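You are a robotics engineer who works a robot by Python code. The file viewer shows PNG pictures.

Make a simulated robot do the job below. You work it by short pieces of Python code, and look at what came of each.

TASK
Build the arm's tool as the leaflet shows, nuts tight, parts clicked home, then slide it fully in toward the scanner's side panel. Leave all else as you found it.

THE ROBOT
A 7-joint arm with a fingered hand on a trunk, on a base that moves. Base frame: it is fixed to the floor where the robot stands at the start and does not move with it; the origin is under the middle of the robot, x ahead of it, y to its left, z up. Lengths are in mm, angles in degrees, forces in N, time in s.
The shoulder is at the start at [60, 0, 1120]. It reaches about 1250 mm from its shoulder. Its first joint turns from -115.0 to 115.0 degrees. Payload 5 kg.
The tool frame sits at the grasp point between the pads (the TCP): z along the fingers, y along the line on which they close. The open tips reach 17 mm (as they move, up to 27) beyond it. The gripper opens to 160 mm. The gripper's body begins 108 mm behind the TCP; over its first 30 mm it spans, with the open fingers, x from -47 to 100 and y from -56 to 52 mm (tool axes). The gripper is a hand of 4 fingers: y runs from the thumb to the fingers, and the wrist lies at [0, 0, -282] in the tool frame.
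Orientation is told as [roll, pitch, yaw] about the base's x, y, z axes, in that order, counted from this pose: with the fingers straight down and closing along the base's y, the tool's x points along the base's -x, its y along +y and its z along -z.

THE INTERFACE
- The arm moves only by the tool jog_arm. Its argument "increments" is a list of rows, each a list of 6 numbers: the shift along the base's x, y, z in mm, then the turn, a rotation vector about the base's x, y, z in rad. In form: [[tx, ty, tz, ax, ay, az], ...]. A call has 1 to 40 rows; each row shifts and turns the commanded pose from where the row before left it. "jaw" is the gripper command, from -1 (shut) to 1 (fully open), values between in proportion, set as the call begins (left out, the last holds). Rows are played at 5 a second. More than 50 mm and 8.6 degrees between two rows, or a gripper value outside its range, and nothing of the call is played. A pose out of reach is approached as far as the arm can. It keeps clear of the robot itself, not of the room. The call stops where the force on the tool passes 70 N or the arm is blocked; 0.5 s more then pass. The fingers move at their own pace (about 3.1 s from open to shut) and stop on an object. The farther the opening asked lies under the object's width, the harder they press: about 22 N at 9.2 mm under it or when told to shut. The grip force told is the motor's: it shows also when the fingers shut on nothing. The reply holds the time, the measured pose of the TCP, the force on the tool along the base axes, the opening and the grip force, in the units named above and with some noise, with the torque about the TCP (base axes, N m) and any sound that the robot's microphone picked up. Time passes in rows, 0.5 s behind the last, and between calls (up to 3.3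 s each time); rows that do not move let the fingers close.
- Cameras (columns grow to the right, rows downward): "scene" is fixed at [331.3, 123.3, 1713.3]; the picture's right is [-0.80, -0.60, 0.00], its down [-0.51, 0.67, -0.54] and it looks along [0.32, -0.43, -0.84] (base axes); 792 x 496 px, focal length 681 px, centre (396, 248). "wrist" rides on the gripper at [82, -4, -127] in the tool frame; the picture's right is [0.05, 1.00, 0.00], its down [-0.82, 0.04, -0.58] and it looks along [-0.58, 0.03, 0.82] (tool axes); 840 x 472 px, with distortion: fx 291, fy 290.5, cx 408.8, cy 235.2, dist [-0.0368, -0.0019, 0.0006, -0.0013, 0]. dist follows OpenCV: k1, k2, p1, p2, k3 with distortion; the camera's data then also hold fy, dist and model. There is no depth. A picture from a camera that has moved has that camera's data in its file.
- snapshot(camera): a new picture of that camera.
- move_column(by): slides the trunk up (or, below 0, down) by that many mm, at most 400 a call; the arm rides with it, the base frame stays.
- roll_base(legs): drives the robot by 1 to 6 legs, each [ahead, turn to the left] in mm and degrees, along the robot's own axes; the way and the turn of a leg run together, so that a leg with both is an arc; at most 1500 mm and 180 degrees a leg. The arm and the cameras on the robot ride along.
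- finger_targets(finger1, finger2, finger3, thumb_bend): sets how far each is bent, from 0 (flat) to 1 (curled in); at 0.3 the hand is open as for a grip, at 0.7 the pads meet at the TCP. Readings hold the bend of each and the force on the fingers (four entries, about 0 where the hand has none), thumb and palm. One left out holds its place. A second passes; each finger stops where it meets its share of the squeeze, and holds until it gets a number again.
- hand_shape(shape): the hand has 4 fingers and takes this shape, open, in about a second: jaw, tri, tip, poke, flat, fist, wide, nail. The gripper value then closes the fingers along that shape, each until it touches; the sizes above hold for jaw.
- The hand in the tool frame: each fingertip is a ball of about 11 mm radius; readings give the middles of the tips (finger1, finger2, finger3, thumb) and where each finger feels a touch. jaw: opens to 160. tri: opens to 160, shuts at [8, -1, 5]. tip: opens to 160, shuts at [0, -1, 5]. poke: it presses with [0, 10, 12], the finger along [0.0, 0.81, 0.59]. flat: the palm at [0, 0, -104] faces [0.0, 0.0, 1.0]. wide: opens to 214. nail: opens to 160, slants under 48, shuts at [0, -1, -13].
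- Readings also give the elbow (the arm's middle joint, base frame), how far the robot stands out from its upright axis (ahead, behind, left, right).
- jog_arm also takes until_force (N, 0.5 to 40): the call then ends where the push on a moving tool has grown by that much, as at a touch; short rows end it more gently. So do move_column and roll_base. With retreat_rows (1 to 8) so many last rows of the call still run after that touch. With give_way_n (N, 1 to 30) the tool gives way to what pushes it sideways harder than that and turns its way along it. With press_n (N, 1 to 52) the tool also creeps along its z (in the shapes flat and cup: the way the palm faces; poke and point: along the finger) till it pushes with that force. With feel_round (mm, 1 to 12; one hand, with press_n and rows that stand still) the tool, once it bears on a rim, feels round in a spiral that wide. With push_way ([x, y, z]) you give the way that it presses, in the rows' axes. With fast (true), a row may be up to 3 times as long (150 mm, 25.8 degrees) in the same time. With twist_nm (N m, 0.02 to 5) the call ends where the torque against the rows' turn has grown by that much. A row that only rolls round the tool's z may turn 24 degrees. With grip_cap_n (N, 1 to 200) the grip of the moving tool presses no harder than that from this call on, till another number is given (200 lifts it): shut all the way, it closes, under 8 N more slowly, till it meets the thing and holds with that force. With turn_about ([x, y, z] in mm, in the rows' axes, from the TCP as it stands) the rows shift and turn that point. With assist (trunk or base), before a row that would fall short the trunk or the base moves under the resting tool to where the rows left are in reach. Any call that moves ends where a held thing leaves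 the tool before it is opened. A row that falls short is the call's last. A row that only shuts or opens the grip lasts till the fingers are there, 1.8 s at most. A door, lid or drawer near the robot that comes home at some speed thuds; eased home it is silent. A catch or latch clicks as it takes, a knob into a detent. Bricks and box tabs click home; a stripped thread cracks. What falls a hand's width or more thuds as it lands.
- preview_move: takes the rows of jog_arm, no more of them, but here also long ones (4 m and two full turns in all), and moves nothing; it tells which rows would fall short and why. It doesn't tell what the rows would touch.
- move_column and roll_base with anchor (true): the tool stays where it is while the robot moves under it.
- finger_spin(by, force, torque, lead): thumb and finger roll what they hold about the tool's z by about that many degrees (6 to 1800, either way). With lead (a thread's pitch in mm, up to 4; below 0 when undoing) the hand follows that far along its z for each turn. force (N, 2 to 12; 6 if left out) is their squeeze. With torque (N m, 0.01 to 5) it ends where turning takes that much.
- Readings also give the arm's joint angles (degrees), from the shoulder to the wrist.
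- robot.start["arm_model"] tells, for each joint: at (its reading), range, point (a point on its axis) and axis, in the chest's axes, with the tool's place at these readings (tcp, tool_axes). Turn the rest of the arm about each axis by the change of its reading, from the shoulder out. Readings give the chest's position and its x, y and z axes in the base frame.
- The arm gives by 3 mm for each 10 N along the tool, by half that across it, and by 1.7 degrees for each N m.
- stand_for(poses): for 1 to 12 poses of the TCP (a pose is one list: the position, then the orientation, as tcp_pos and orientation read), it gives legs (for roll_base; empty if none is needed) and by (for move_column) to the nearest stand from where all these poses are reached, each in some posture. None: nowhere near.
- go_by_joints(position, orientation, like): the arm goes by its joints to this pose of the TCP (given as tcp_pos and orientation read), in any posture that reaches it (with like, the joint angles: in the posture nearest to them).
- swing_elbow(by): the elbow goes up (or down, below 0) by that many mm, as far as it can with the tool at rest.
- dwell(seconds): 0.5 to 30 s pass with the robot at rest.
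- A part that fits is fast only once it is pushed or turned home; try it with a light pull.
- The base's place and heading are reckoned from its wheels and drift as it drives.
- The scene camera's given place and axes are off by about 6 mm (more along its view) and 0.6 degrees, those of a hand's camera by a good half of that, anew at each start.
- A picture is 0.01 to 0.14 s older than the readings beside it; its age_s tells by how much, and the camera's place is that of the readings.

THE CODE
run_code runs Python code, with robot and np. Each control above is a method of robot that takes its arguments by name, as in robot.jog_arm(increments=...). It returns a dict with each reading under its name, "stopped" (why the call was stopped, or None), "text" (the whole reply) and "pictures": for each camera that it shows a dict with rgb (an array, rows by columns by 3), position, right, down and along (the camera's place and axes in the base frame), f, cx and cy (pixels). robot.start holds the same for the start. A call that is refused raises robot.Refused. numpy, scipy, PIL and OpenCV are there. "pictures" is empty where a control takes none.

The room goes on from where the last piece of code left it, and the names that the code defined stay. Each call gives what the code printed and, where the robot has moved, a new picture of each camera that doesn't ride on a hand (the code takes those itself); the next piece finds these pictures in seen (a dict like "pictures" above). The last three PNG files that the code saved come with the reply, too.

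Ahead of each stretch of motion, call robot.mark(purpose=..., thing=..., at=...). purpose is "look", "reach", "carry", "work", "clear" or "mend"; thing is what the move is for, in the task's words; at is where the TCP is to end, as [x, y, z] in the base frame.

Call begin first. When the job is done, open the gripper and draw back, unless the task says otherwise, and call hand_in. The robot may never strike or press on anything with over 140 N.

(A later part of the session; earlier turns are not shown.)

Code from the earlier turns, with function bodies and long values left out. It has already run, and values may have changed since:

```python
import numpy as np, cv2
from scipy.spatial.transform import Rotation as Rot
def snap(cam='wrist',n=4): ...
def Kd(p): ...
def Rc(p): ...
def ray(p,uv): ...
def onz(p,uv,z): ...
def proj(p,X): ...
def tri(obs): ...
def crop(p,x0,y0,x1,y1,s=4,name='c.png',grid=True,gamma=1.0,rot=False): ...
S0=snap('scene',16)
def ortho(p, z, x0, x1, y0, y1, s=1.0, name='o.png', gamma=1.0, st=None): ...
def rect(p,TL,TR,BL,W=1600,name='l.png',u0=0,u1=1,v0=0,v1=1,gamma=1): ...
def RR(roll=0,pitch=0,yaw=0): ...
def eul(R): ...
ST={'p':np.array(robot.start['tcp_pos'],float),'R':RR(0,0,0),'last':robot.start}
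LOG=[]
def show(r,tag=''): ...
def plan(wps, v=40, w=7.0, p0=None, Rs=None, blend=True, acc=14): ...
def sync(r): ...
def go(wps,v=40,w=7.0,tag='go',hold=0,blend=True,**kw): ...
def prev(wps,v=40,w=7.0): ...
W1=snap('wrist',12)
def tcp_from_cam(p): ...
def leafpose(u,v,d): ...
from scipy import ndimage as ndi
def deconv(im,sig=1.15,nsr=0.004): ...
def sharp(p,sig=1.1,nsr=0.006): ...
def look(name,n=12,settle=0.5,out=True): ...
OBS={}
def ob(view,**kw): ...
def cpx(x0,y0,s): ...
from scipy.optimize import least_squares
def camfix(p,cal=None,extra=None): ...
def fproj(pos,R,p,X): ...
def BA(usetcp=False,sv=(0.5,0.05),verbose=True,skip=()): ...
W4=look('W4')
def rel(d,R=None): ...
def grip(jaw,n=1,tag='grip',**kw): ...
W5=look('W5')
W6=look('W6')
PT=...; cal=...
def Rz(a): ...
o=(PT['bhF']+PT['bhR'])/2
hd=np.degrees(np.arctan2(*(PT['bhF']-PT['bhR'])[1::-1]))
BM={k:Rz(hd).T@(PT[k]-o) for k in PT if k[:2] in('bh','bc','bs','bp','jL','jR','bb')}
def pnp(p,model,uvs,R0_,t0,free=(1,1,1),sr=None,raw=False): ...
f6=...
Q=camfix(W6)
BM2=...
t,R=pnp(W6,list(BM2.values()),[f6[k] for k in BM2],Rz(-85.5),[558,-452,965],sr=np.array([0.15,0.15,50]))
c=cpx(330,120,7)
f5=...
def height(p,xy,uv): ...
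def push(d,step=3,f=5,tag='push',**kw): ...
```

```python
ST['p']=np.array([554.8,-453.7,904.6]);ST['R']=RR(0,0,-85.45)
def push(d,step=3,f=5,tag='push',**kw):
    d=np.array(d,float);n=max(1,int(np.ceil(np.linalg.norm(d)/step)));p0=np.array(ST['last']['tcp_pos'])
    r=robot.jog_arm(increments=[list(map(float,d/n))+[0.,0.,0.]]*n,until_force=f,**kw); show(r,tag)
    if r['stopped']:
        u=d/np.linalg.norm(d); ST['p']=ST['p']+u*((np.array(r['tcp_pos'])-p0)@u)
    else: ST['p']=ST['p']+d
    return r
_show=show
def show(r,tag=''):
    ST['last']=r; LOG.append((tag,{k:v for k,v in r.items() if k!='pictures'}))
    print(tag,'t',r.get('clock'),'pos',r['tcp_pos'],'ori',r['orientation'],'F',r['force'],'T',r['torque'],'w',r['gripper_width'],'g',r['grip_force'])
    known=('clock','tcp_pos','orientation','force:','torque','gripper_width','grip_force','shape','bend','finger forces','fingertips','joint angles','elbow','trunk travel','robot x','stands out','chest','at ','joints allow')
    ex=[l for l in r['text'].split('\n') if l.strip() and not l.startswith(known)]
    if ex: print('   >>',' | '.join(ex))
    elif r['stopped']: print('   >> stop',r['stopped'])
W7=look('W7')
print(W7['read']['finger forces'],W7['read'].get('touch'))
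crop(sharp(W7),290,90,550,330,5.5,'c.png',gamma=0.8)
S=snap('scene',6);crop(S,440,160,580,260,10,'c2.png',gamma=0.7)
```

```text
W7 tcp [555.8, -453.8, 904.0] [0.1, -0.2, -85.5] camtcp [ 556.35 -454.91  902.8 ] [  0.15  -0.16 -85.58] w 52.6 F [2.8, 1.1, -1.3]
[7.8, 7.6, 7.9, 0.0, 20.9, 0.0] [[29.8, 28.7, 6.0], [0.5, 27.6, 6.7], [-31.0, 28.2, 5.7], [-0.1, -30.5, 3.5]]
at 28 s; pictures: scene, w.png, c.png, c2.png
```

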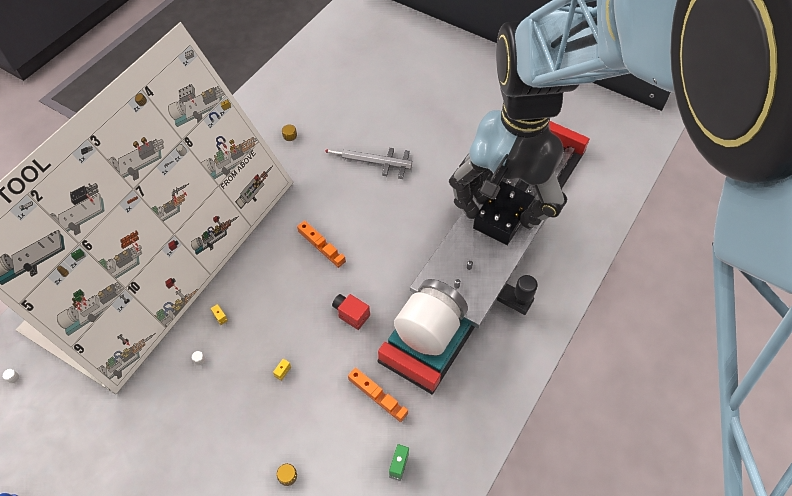

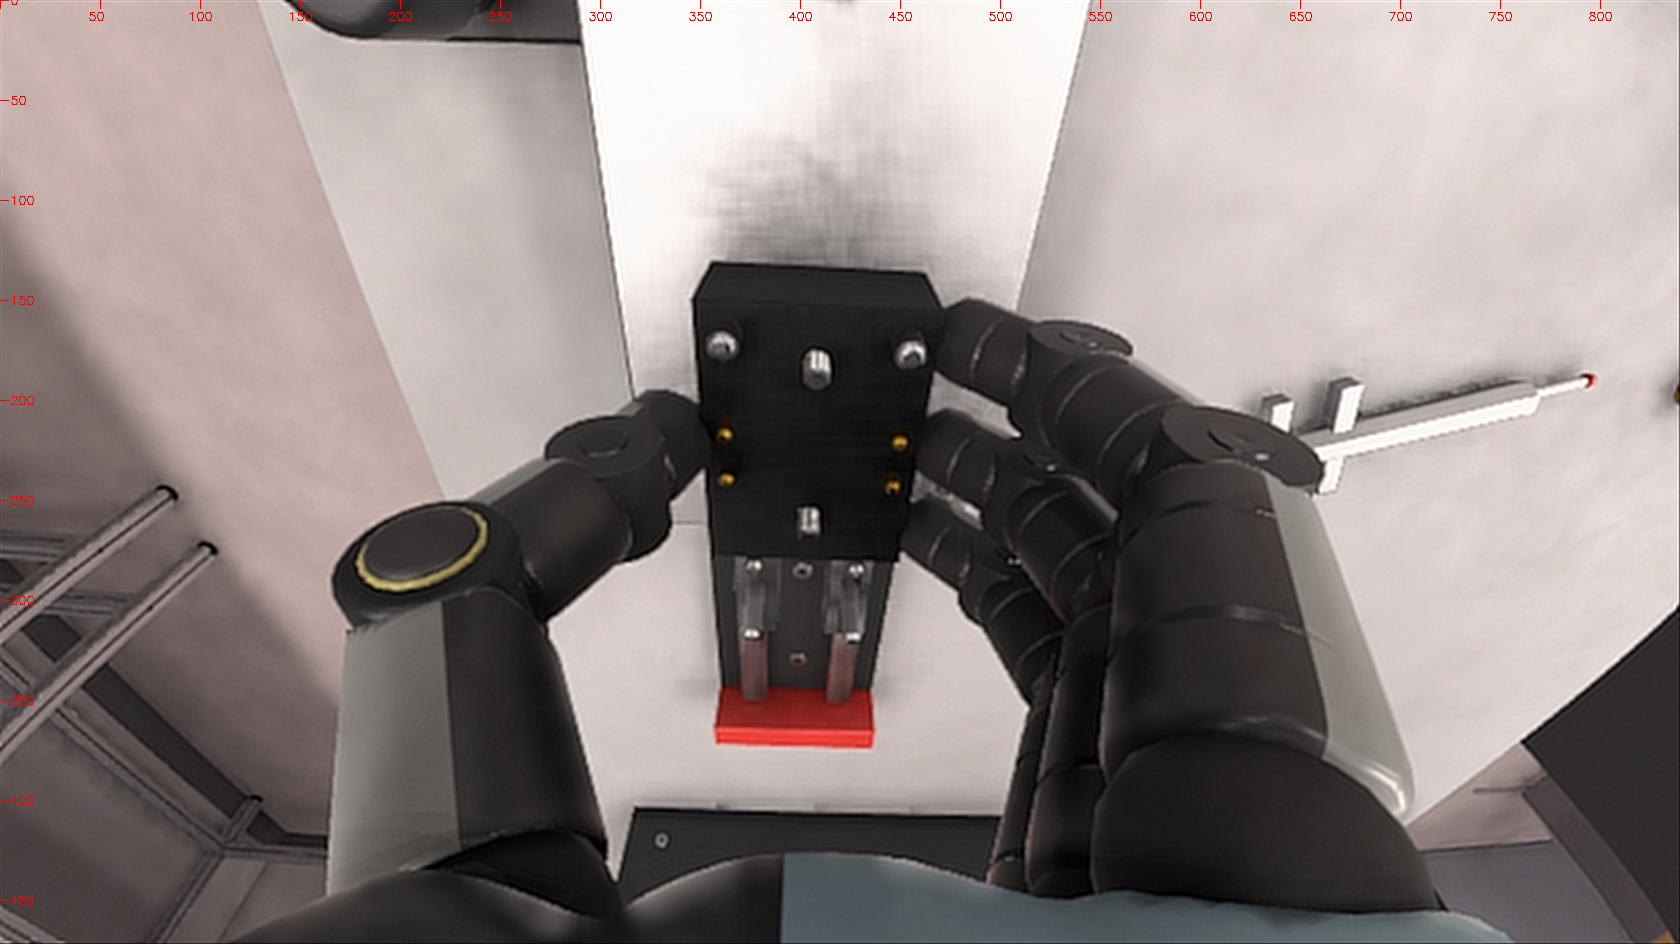

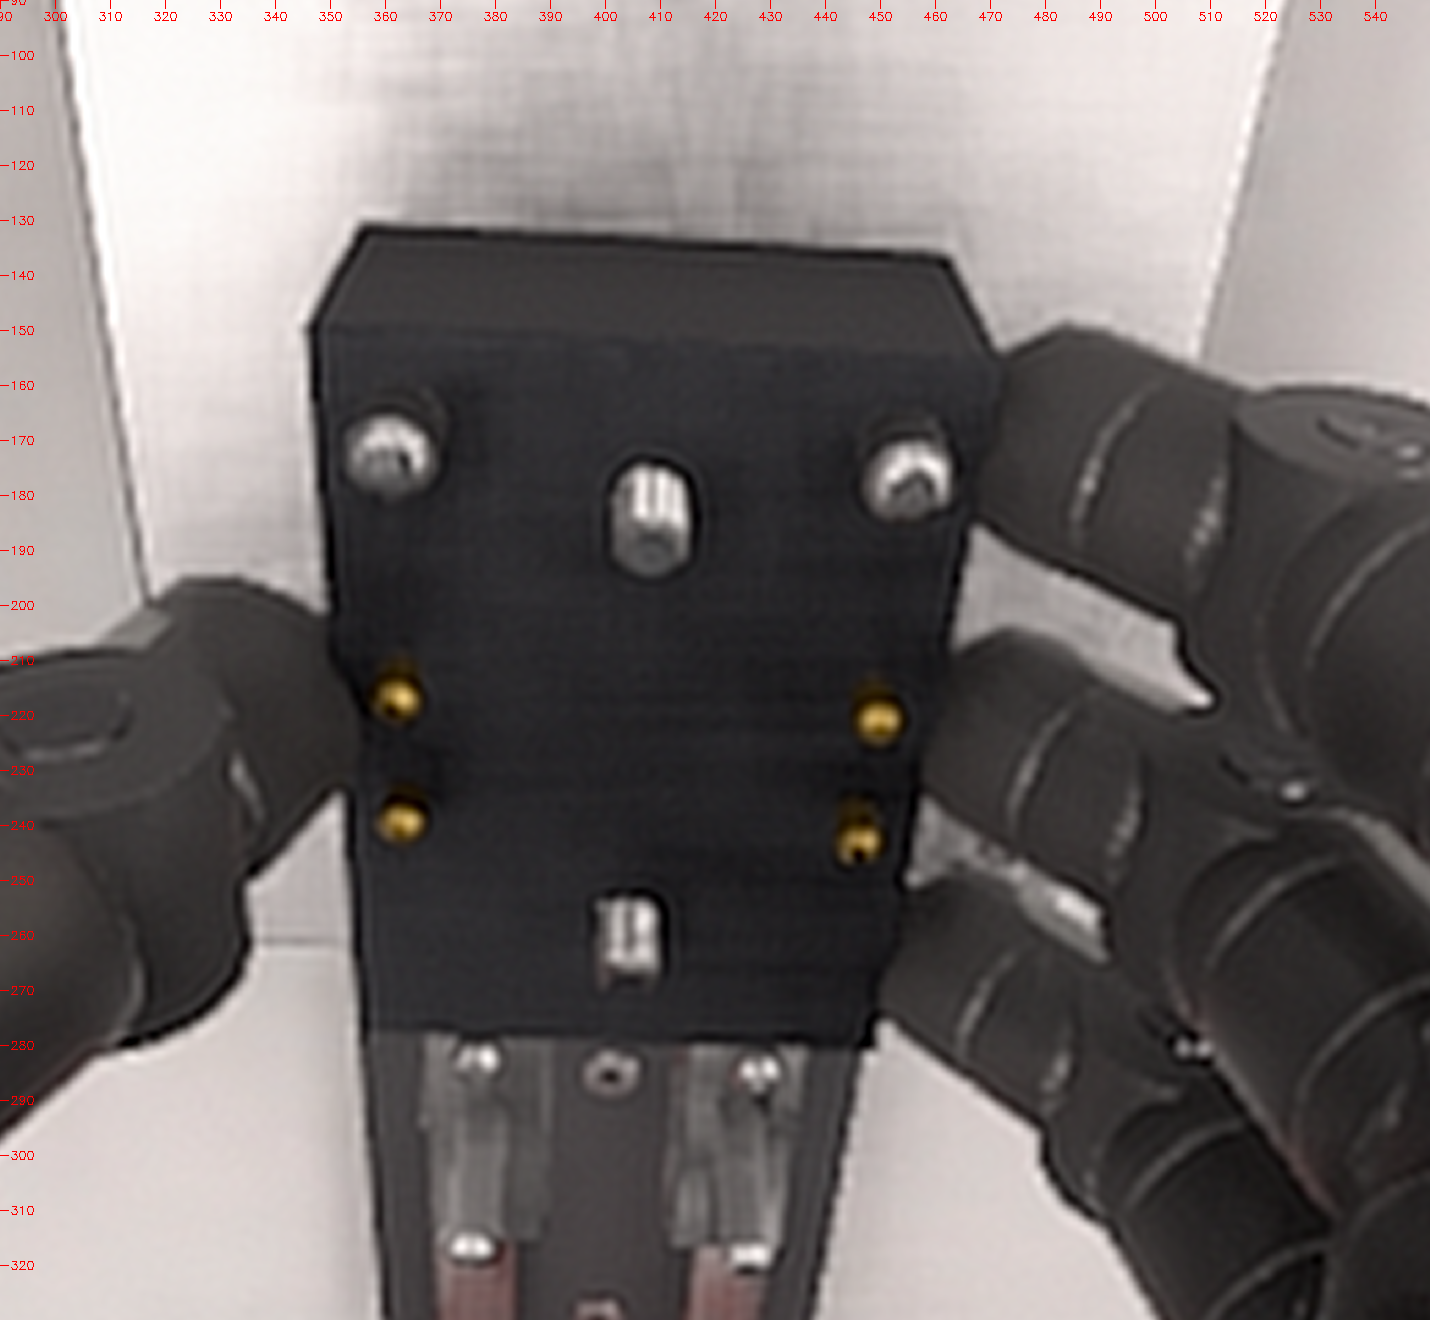

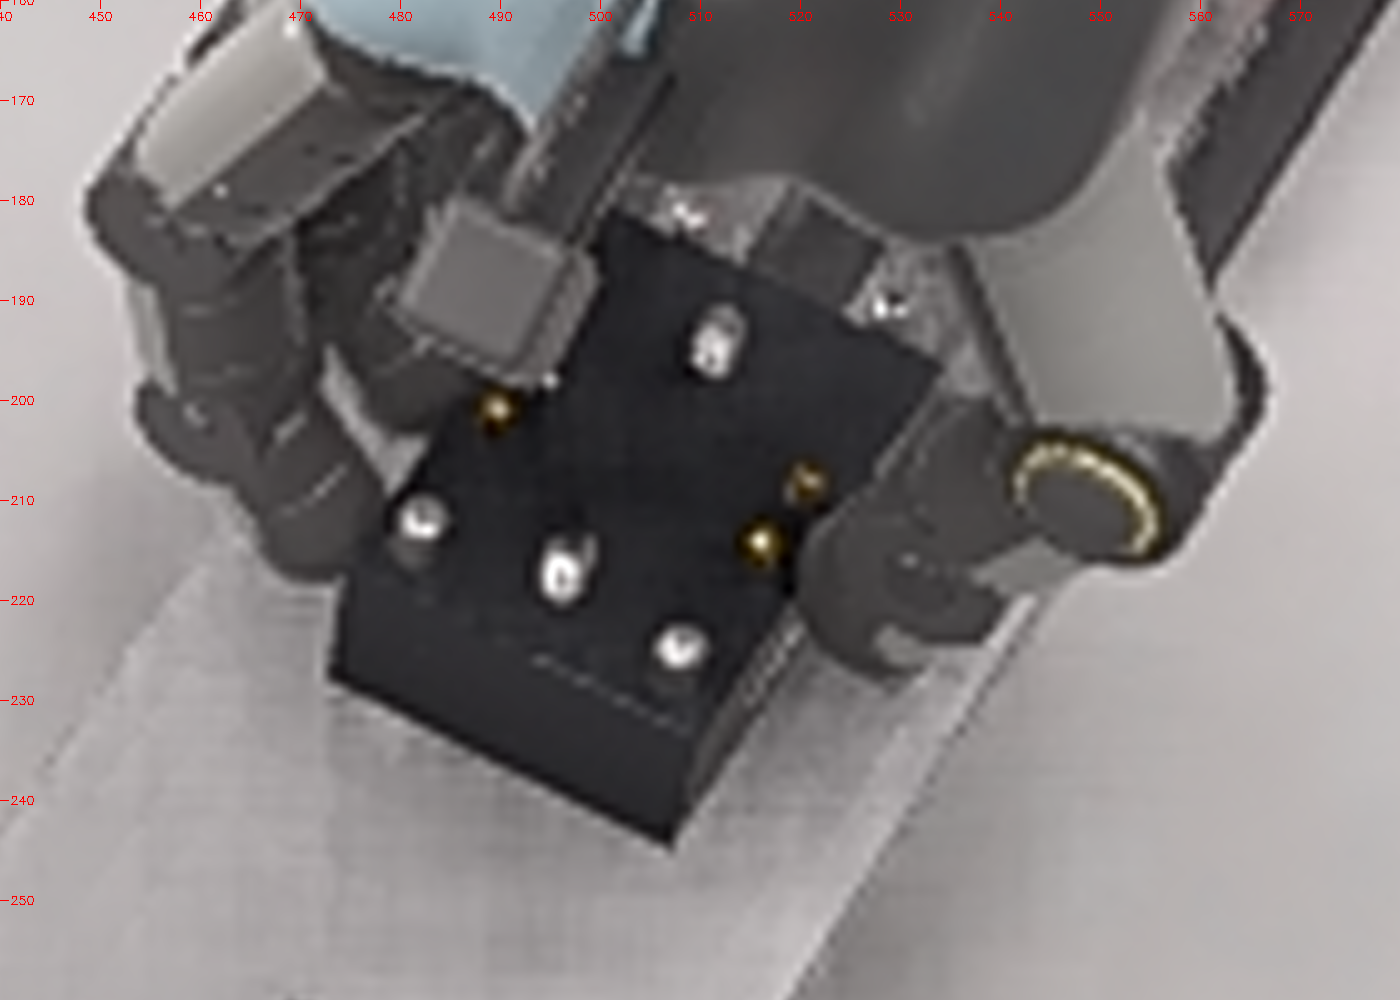

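```python
robot.mark(purpose='work',thing='press the black body down on the plate',at=[555.5,-453.5,898])
r=push([0.8,0.3,-8],step=1.5,f=12)
print(r['finger forces'],r.get('touch'))
W8=look('W8',out=False)
crop(sharp(W8),290,90,550,330,5.5,'c.png',gamma=0.8)
```

```text
push t 29.9 pos [555.8, -453.8, 903.9] ori [0.1, -0.1, -85.5] F [1.1, 1.3, -1.1] T [-0.05, -0.01, 0.03] w 52.9 g 22.5
   >> touch: [[29.8, 27.5, 6.1], [0.0, 27.6, 5.4], [-30.7, 27.7, 5.8], [-0.3, -29.5, 4.5]] | stopped in row 6: the force on the tool changed by as much as was asked; the commanded pose now lies on the row's line, as far along as the tool got
[7.7, 7.8, 7.9, 0.0, 22.9, 0.0] [[29.8, 27.5, 6.1], [0.0, 27.6, 5.4], [-30.7, 27.7, 5.8], [-0.3, -29.5, 4.5]]
W8 tcp [555.6, -453.7, 903.8] [0.1, -0.2, -85.5] camtcp [ 556.14 -454.9   902.58] [  0.22  -0.21 -85.58] w 53.4 F [3.4, -0.9, -0.5]
at 30 s; pictures: scene, c.png
```

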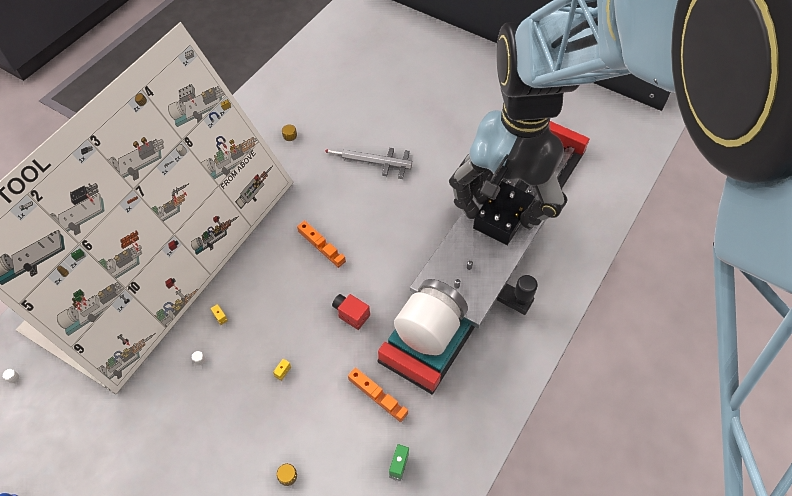

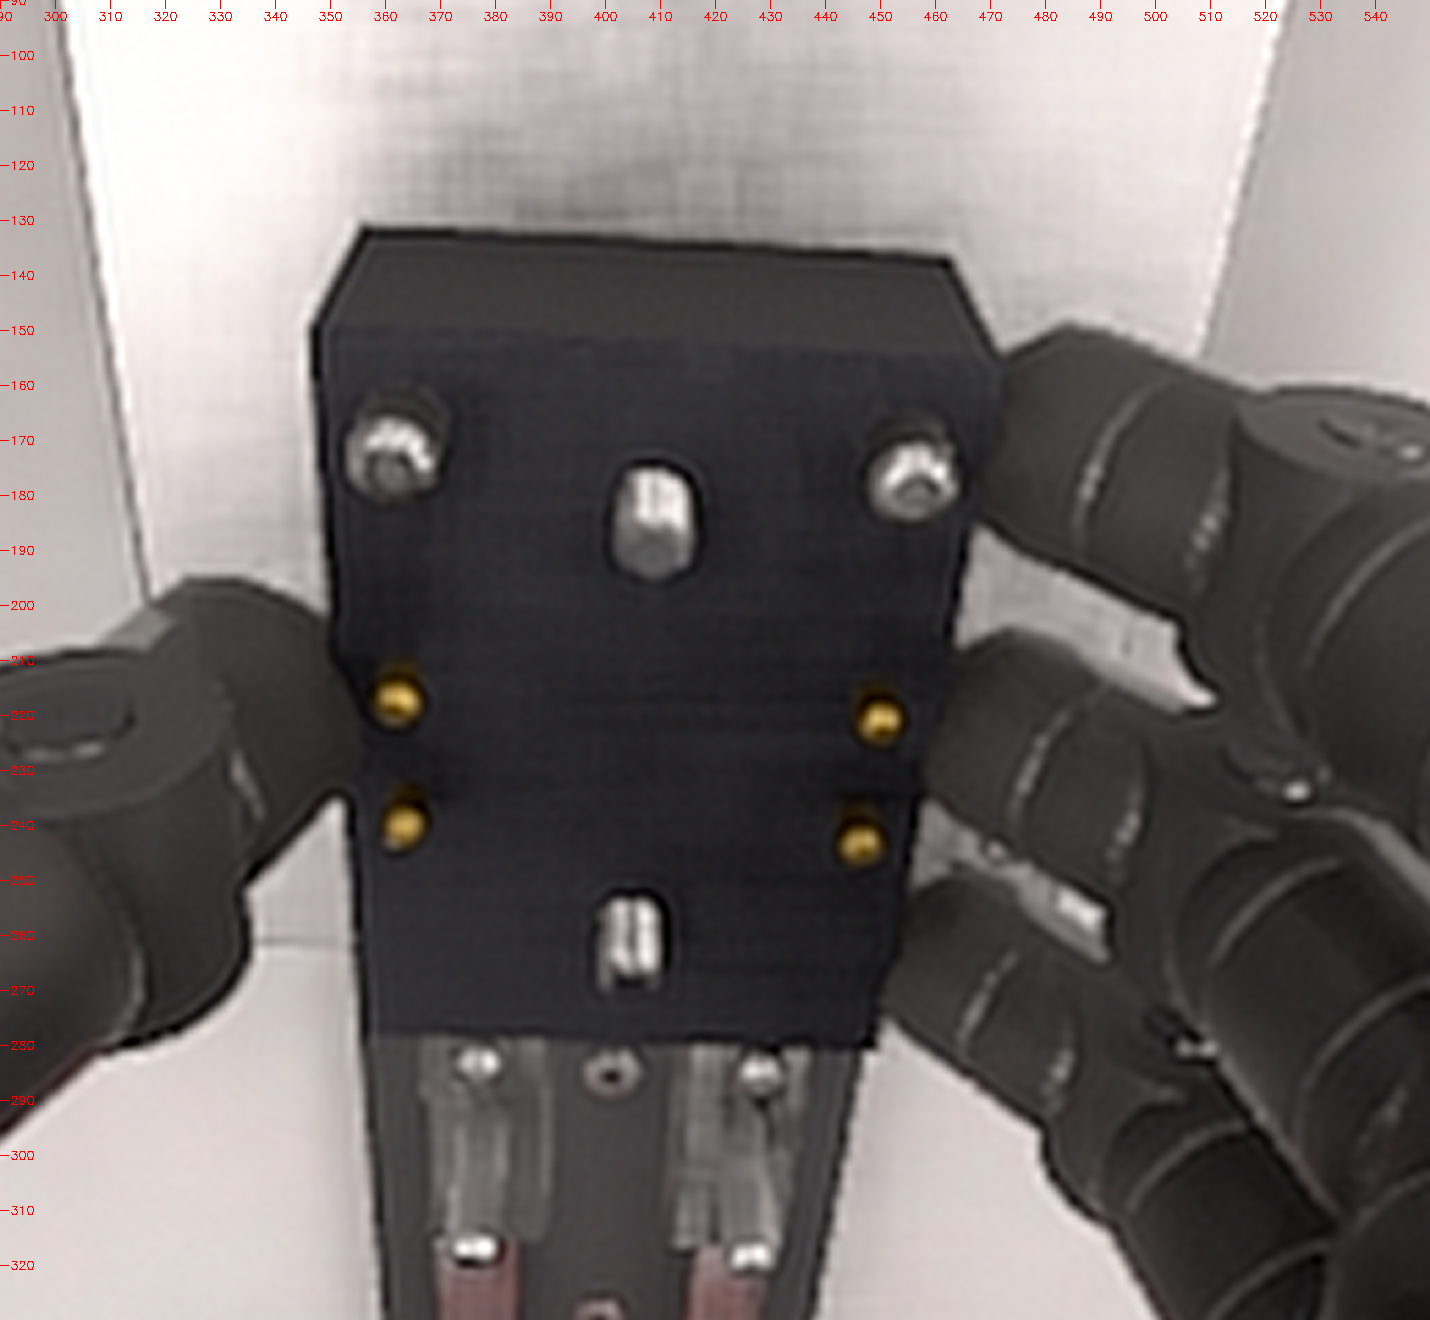

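```python
def edge_pts(p,a,b,n=20,hw=4,ch=None,sign=0):
    im=p['rgb'].mean(2) if ch is None else p['rgb']@np.array(ch,np.float32)
    a=np.array(a,float);b=np.array(b,float);e=(b-a)/np.linalg.norm(b-a);nn=np.array([-e[1],e[0]]);out=[]
    s=np.arange(-hw,hw+1e-6,0.1)
    for t in np.linspace(0,1,n):
        c=a+t*(b-a);P=c+s[:,None]*nn
        v=ndi.map_coordinates(im,[P[:,1],P[:,0]],order=3,mode='nearest');g=np.gradient(v)
        g=np.abs(g) if sign==0 else g*sign
        out.append(P[np.argmax(g)])
    return np.array(out)
Q8=camfix(W8)
for z in (872,874.5,877,879.5):
    res=[]
    for p,segs in[(W6,[((318,20),(331,150)),((500,12),(478,135))]),(W8,[((291.5,30),(315,190)),((541,10),(510,140))])]:
        q=camfix(p);L=[np.array([onz(q,u,z) for u in edge_pts(p,*sg,hw=3)]) for sg in segs]
        L=[np.polyfit(l[:,1],l[:,0],1) for l in L]
        res.append((round((np.polyval(L[1],-400)-np.polyval(L[0],-400))*np.cos(np.radians(4.5)),2),[round(np.degrees(np.arctan(-l[0])),2) for l in L],round((np.polyval(L[1],-400)+np.polyval(L[0],-400))/2,2)))
    print(z,res)
c=cpx(290,90,5.5)
f8=dict(bcRL=c(308,326),bcRR=c(1003,358),bcFR=c(878,1049),bsL1=c(397,701),bsL2=c(404,825),bsR1=c(880,721),bsR2=c(860,844),bbRL=c(363,226))
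t8,R8=pnp(W8,[BM2[k] for k in f8],list(f8.values()),Rz(-85.5),[556,-453,905],sr=np.array([0.3,0.3,50]))
Sq=camfix(S)
for k,uv in[((-38.4,28.6),(472.8,227.7)),((-38.4,-28.6),(507.3,245))]:
    xy=np.array([555.4,-453.8,0])+Rz(-85.45)@np.r_[k,0]; print(xy,height(S,xy,uv))
print(height(S0,PT['stud2b'],(494,229)),height(S0,PT['stud2b'],(497,215.3)),height(S0,PT['stud1b'],(512.2,192.7)))
print(tri([(Q8,c(655,552)),(camfix(W1),(426.5,164.5))]))
```

```text
872 [(np.float64(111.69), [np.float64(5.0), np.float64(4.88)], np.float64(551.46)), (np.float64(112.71), [np.float64(4.64), np.float64(4.84)], np.float64(550.34))]
874.5 [(np.float64(110.43), [np.float64(5.0), np.float64(4.88)], np.float64(551.47)), (np.float64(110.97), [np.float64(4.64), np.float64(4.84)], np.float64(550.29))]
877 [(np.float64(109.17), [np.float64(5.0), np.float64(4.88)], np.float64(551.48)), (np.float64(109.22), [np.float64(4.64), np.float64(4.84)], np.float64(550.24))]
879.5 [(np.float64(107.91), [np.float64(5.0), np.float64(4.88)], np.float64(551.49)), (np.float64(107.47), [np.float64(4.64), np.float64(4.84)], np.float64(550.18))]
 pnp t [ 554.13 -454.77  906.14] rpy [  0.26  -0.35 -85.5 ] sd [0.06 0.12 0.2  0.19 0.21 0.12] rms px 0.49
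[ 580.86 -413.25    0.  ] 873.1901800237073
[ 523.84 -417.79    0.  ] 873.1200758277239
874.2318744101202 909.2612690157508 909.6182936802929
(array([ 552.68, -430.33,  915.82]), [0.1, 0.1])
at 30 s; pictures: none, as the robot has not moved
```

```python
r=robot.jog_arm(increments=[[0.]*6]*6,press_n=24); show(r,'press')
print(r['finger forces'],r.get('touch'))
W9=look('W9',settle=0,out=False)
crop(sharp(W9),290,90,550,330,5.5,'c.png',gamma=0.8)
```

```text
press t 31.7 pos [555.2, -453.4, 902.1] ori [0.2, -0.5, -85.5] F [2.8, 2.2, 19.4] T [-0.05, 0.05, -0.01] w 53.1 g 21.8
   >> mean force: [1.71, 2.36, 14.81] | touch: [[30.1, 28.2, 5.6], [-0.5, 28.7, 5.8], [-30.0, 27.6, 6.2], [-0.2, -30.6, 3.7]]
[8.8, 8.5, 8.4, 0.0, 24.0, 0.0] [[30.1, 28.2, 5.6], [-0.5, 28.7, 5.8], [-30.0, 27.6, 6.2], [-0.2, -30.6, 3.7]]
W9 tcp [555.2, -453.4, 902.1] [0.2, -0.5, -85.5] camtcp [ 555.42 -452.99  901.35] [  0.16  -0.2  -85.57] w 53.1 F [2.8, 2.2, 19.4]
at 32 s; pictures: scene, c.png
```

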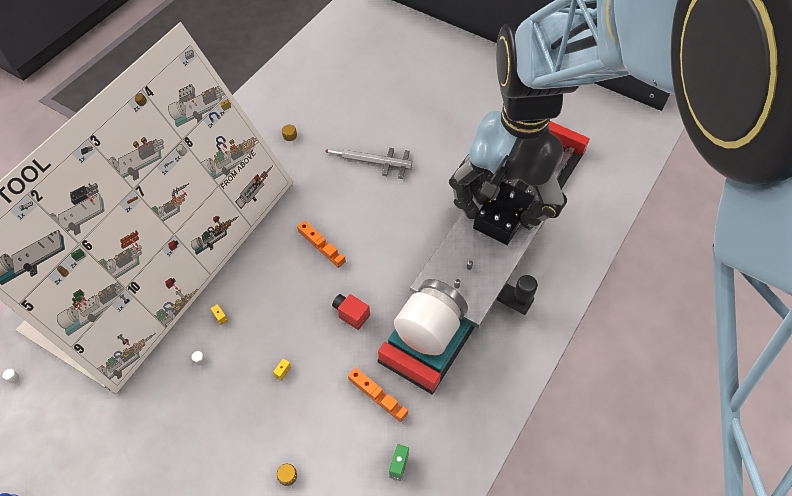

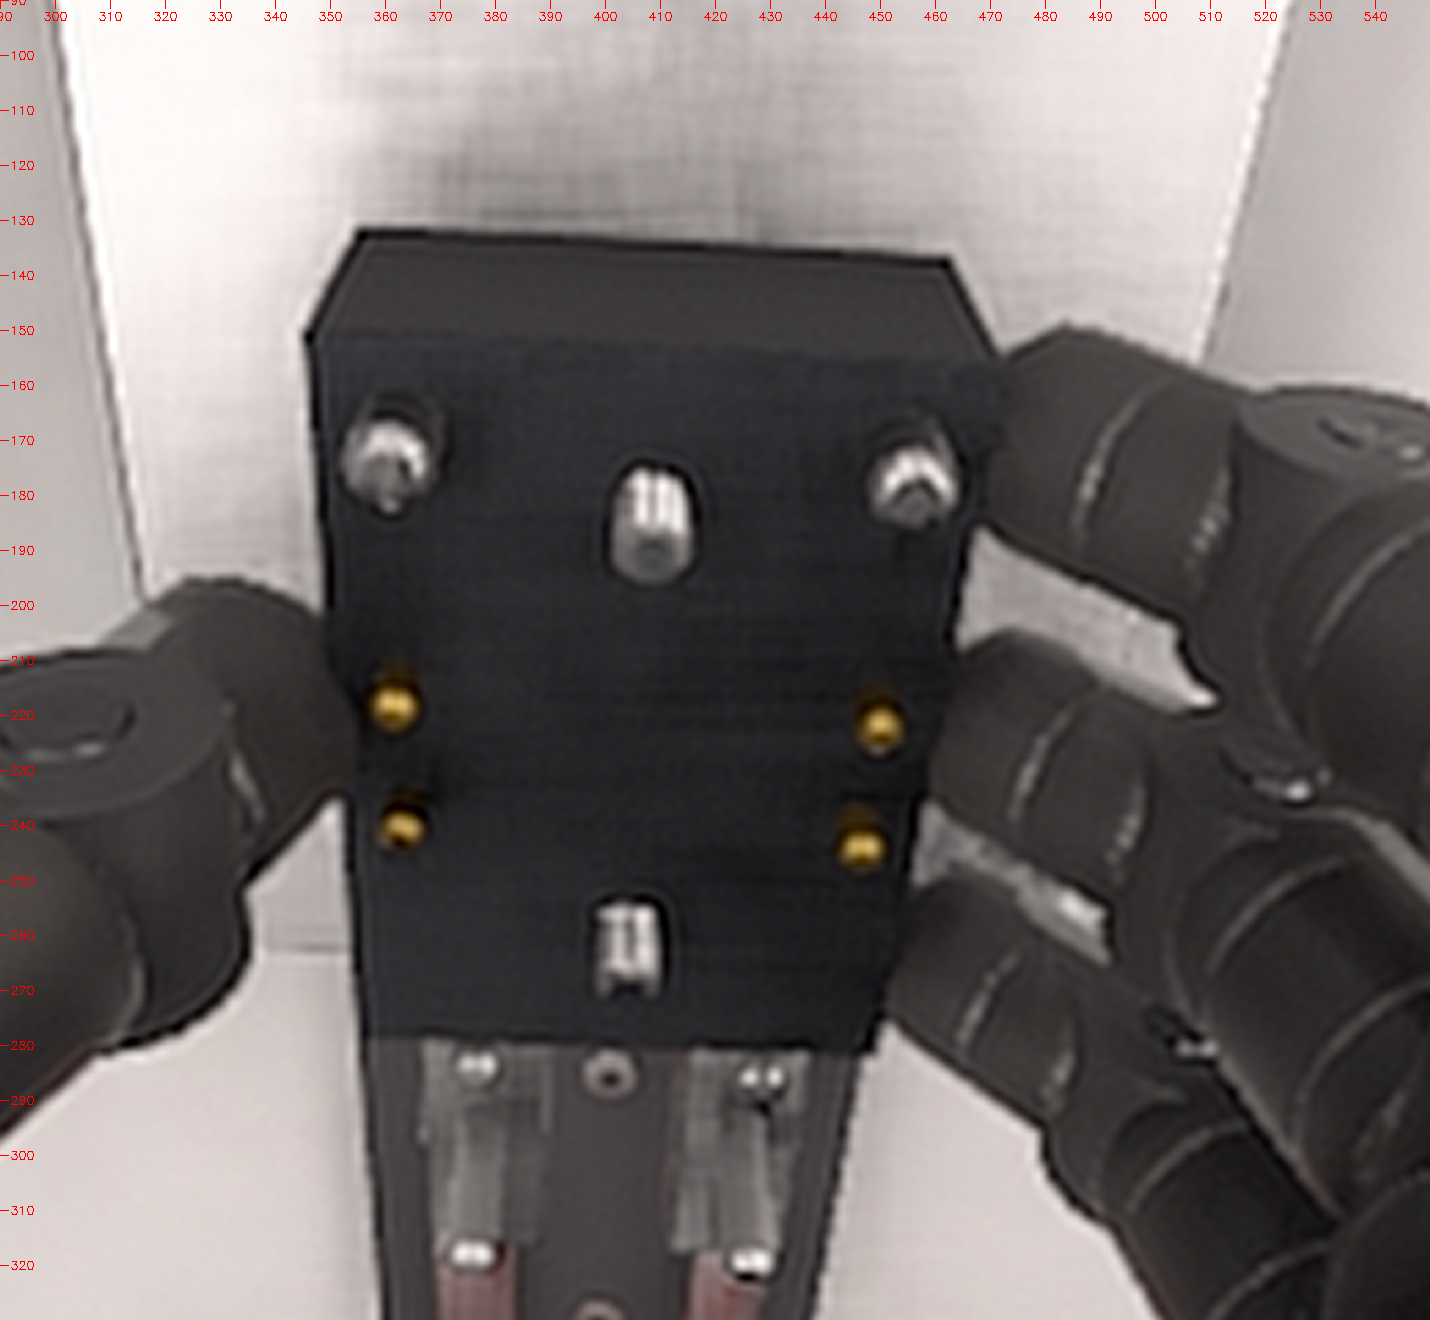

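```python
def resync(dz=0.7):
    ST['p']=np.array(ST['last']['tcp_pos'],float)+[0,0,dz]
def rowsmove(rows,tag='rows',**kw):
    r=robot.jog_arm(increments=[list(map(float,x)) for x in rows],**kw); show(r,tag); return r
robot.mark(purpose='clear',thing='black gripper body',at=[556,-420,990])
rows=[[0,0,4,0,0,0],[0,0,2,0,0,0],[0,0,4,0,0,0],[0,0,12,0,0,0],[0,0,22,0,0,0],[0,6,26,0,0,-0.03],[0,14,18,0,0,-0.06],[0,12,6,0,0,-0.05]]
r=rowsmove(rows,jaw=0.0)
ST['R']=Rz(np.degrees(-0.14))@ST['R'];resync()
r=robot.hand_shape(shape='tip');show(r,'shape');print(r['fingertips'],r['bend'])
W10=look('W10',settle=0)
```

```text
rows t 33.8 pos [554.1, -421.7, 986.2] ori [0.3, -0.2, -93.5] F [0.3, 0.0, 0.5] T [0.0, 0.0, -0.01] w 78.1 g 0.0
shape t 34.7 pos [554.3, -421.7, 986.0] ori [0.3, -0.1, -93.3] F [0.0, 0.0, 0.1] T [-0.02, 0.05, 0.0] w 157.9 g 0.0
[[30.5, 112.3, -5.4], [0.0, 88.5, 5.8], [-30.7, 118.3, -8.7], [-0.4, -89.0, 5.0]] [0.1, 0.31, 0.07, 0.32]
W10 tcp [554.3, -421.7, 986.0] [0.3, -0.1, -93.3] camtcp [ 554.65 -422.86  984.75] [  0.26   0.09 -93.43] w 157.9 F [0.0, 0.0, 0.1]
at 35 s; pictures: scene, w.png
```

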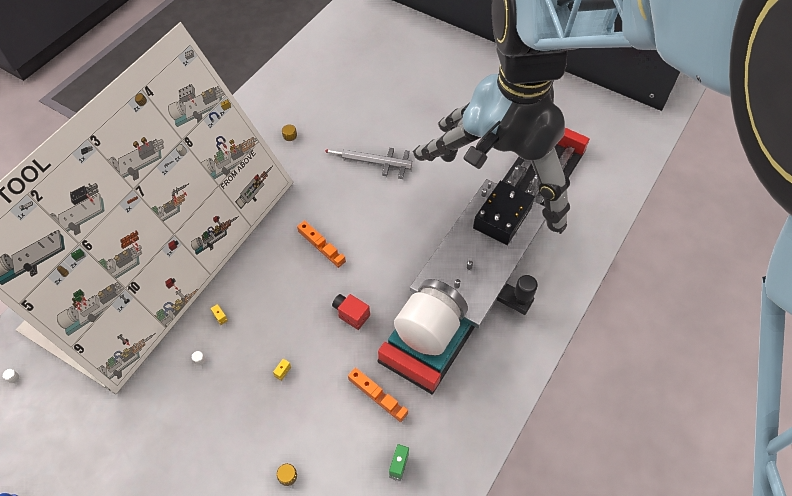

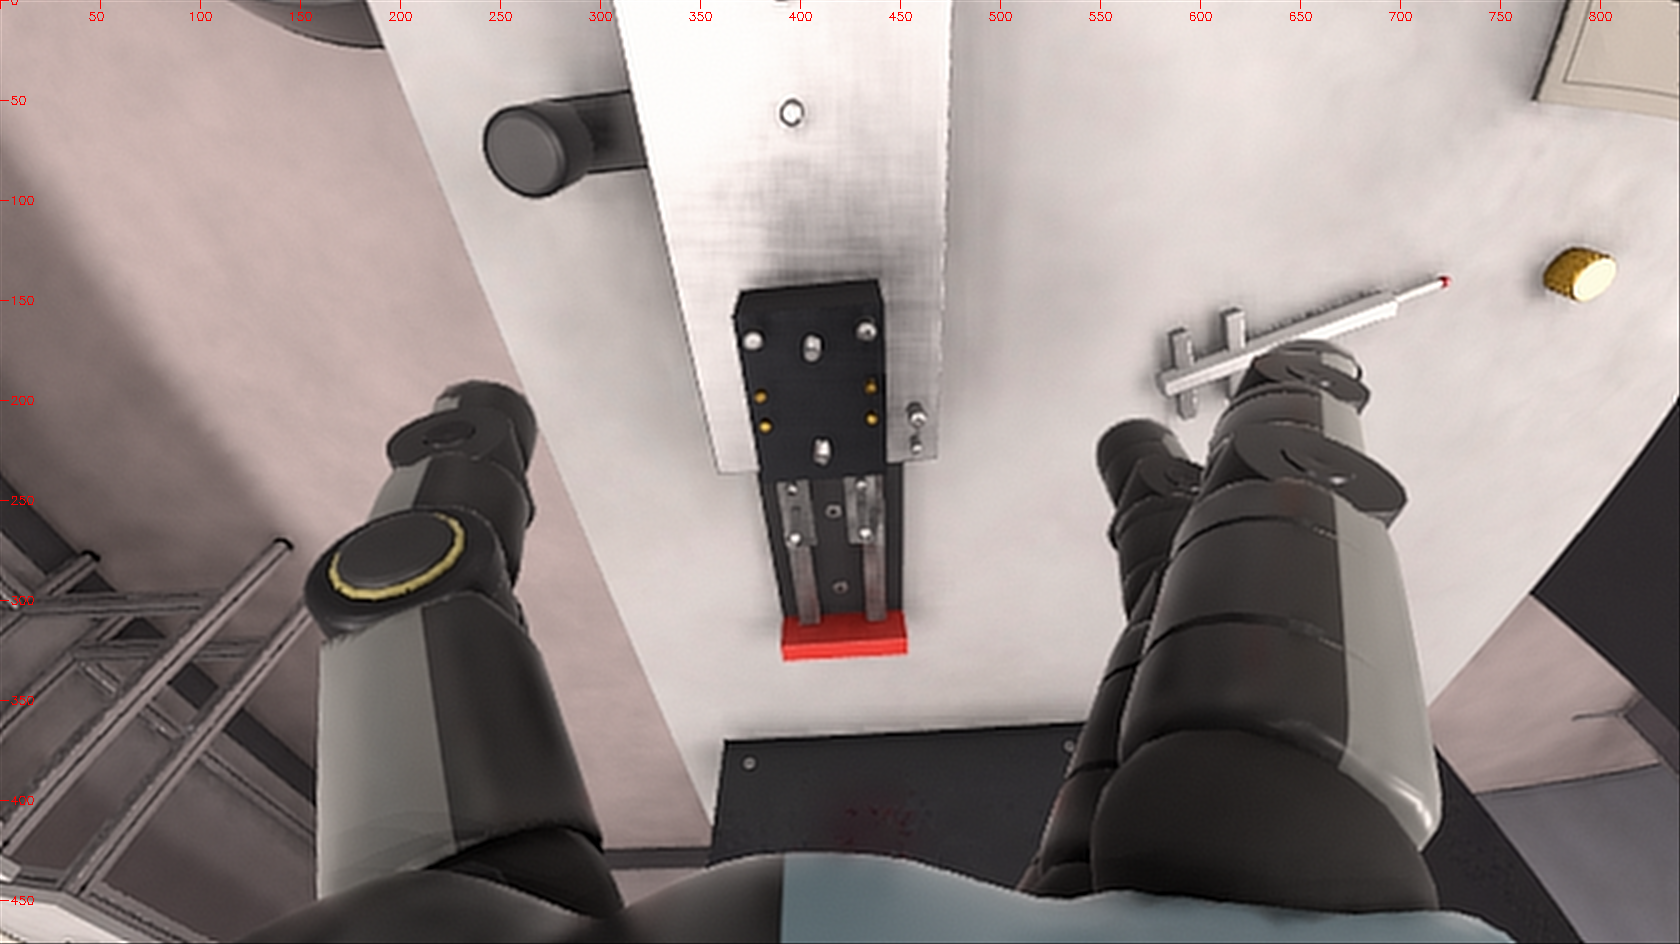

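```python
def jw(w): return float(np.clip(w/80-1,-1,1))
robot.mark(purpose='reach',thing='brass nut (step 3)',at=[573,19,841])
r=go([((570,-140,985),RR(0,0,-150)),((573.5,18,880),RR(0,0,-175.4))],jaw=jw(44))
W11=look('W11')
print(W11['read']['fingertips'])
crop(sharp(W11),300,120,540,300,6,'c.png')
```

```text
go t 38.1 pos [574.8, 17.3, 877.5] ori [0.1, -0.2, -175.1] F [-0.1, 0.6, 0.2] T [0.0, 0.01, -0.02] w 44.4 g 0.0
   err [ 1.3 -0.7 -2.5] q [-17.4, 27.7, -18.0, 125.6, 17.0, 29.0, 71.6]
W11 tcp [574.8, 17.2, 877.8] [0.0, -0.1, -175.0] camtcp [574.39  16.57 878.29] [   0.12    0.12 -175.24] w 44.4 F [1.0, 0.1, 0.3]
[[29.6, 124.8, -15.5], [-0.1, 31.5, 6.3], [-30.4, 124.0, -13.7], [0.1, -34.4, 4.2]]
at 39 s; pictures: scene, w.png, c.png
```

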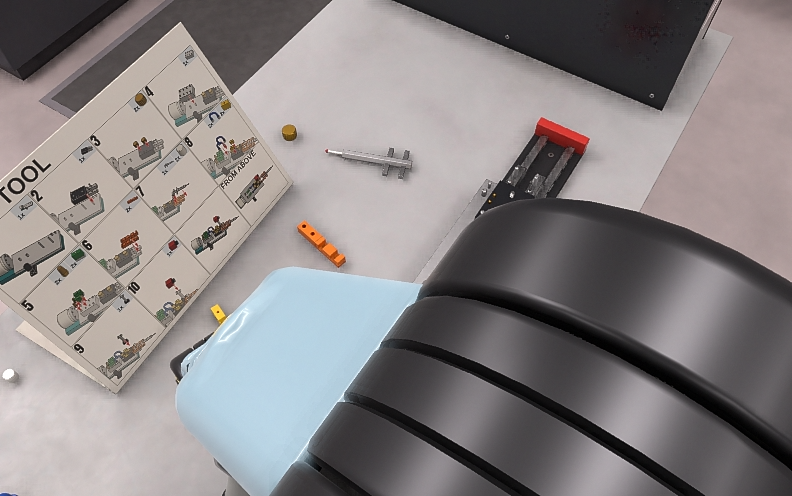

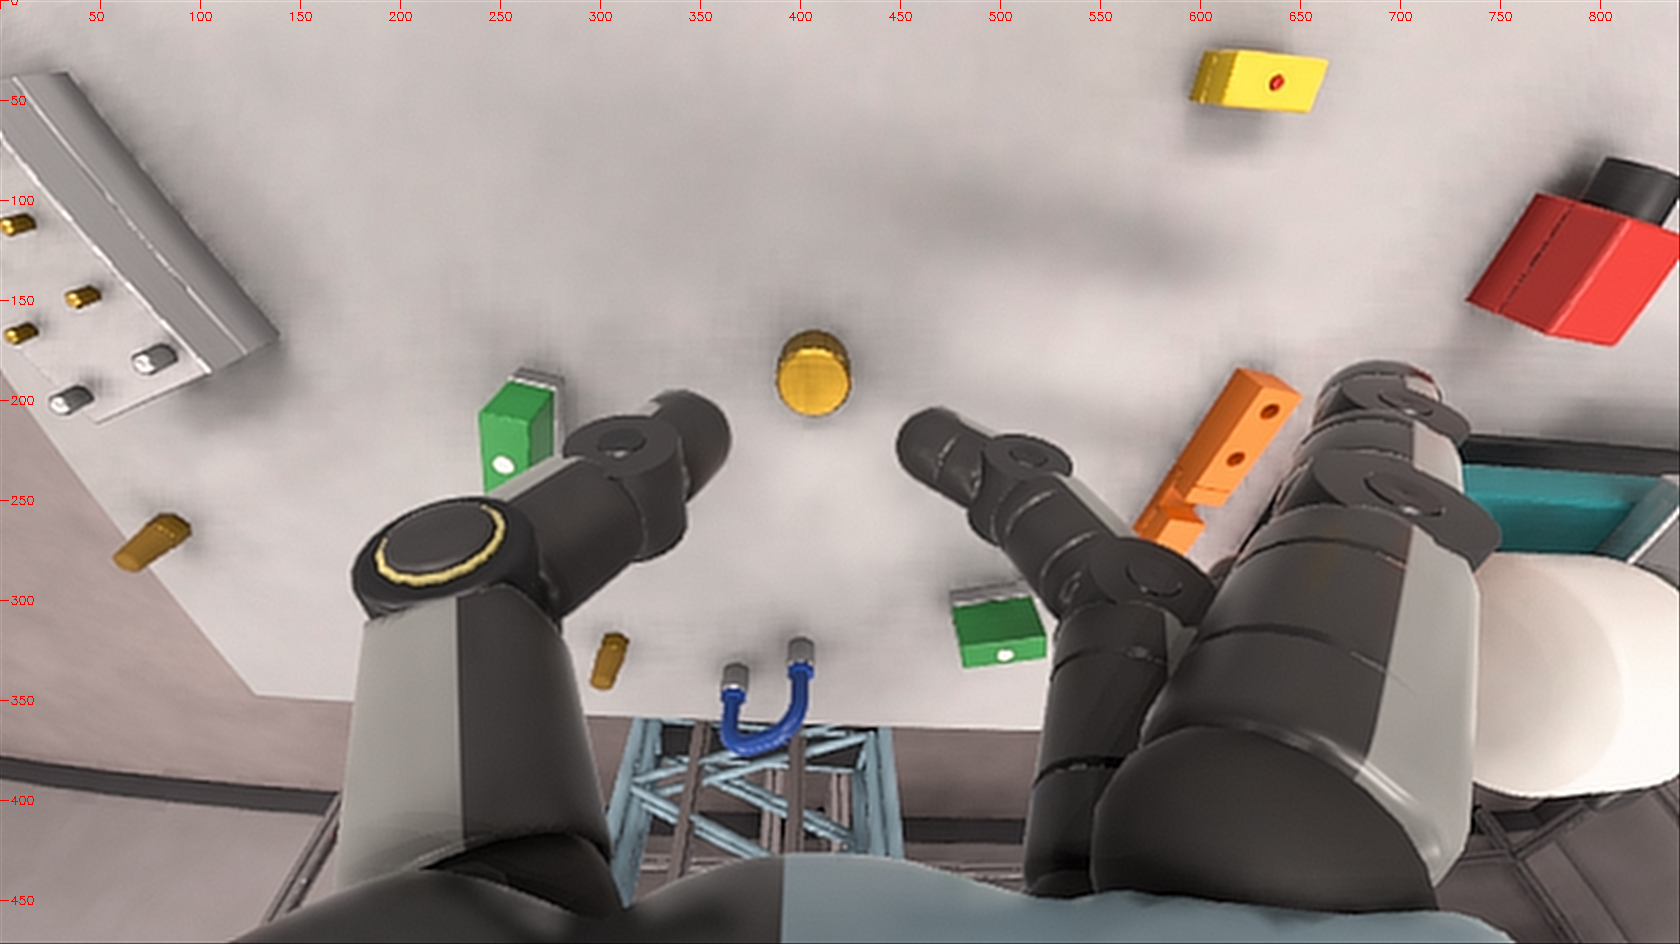

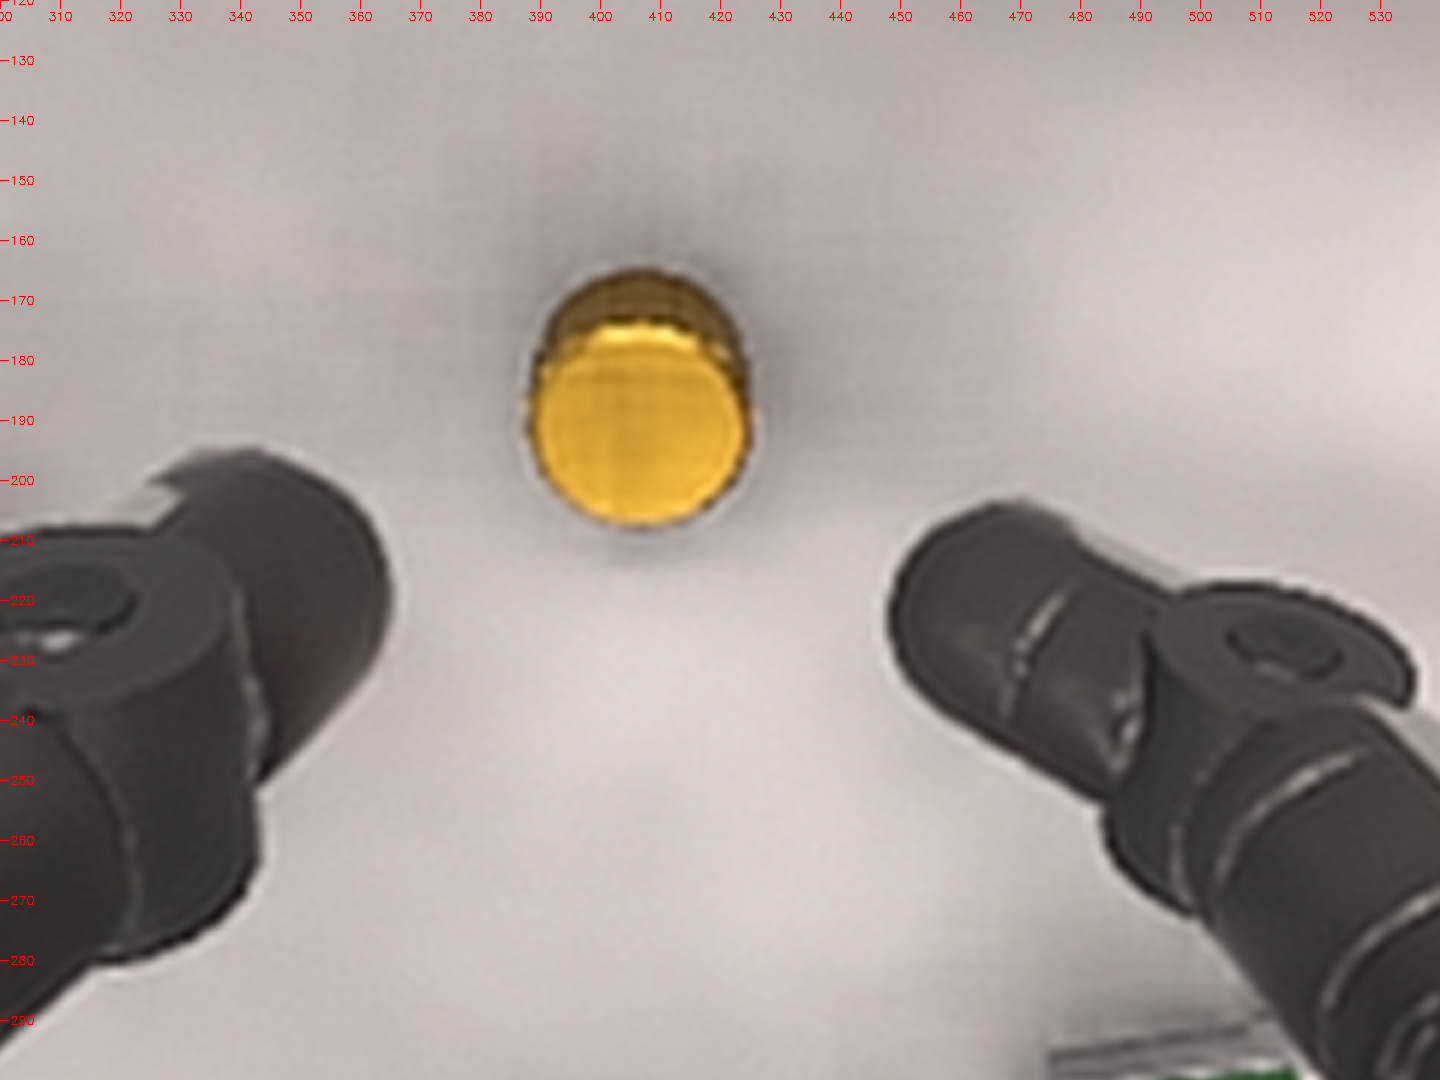

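```python
crop(sharp(W10),355,125,480,285,9,'c.png',gamma=0.8)
crop(sharp(W11),0,20,330,360,4,'c2.png')
crop(sharp(W11),470,10,840,350,4,'c3.png')
```

```text
at 39 s; pictures: c.png, c2.png, c3.png
```

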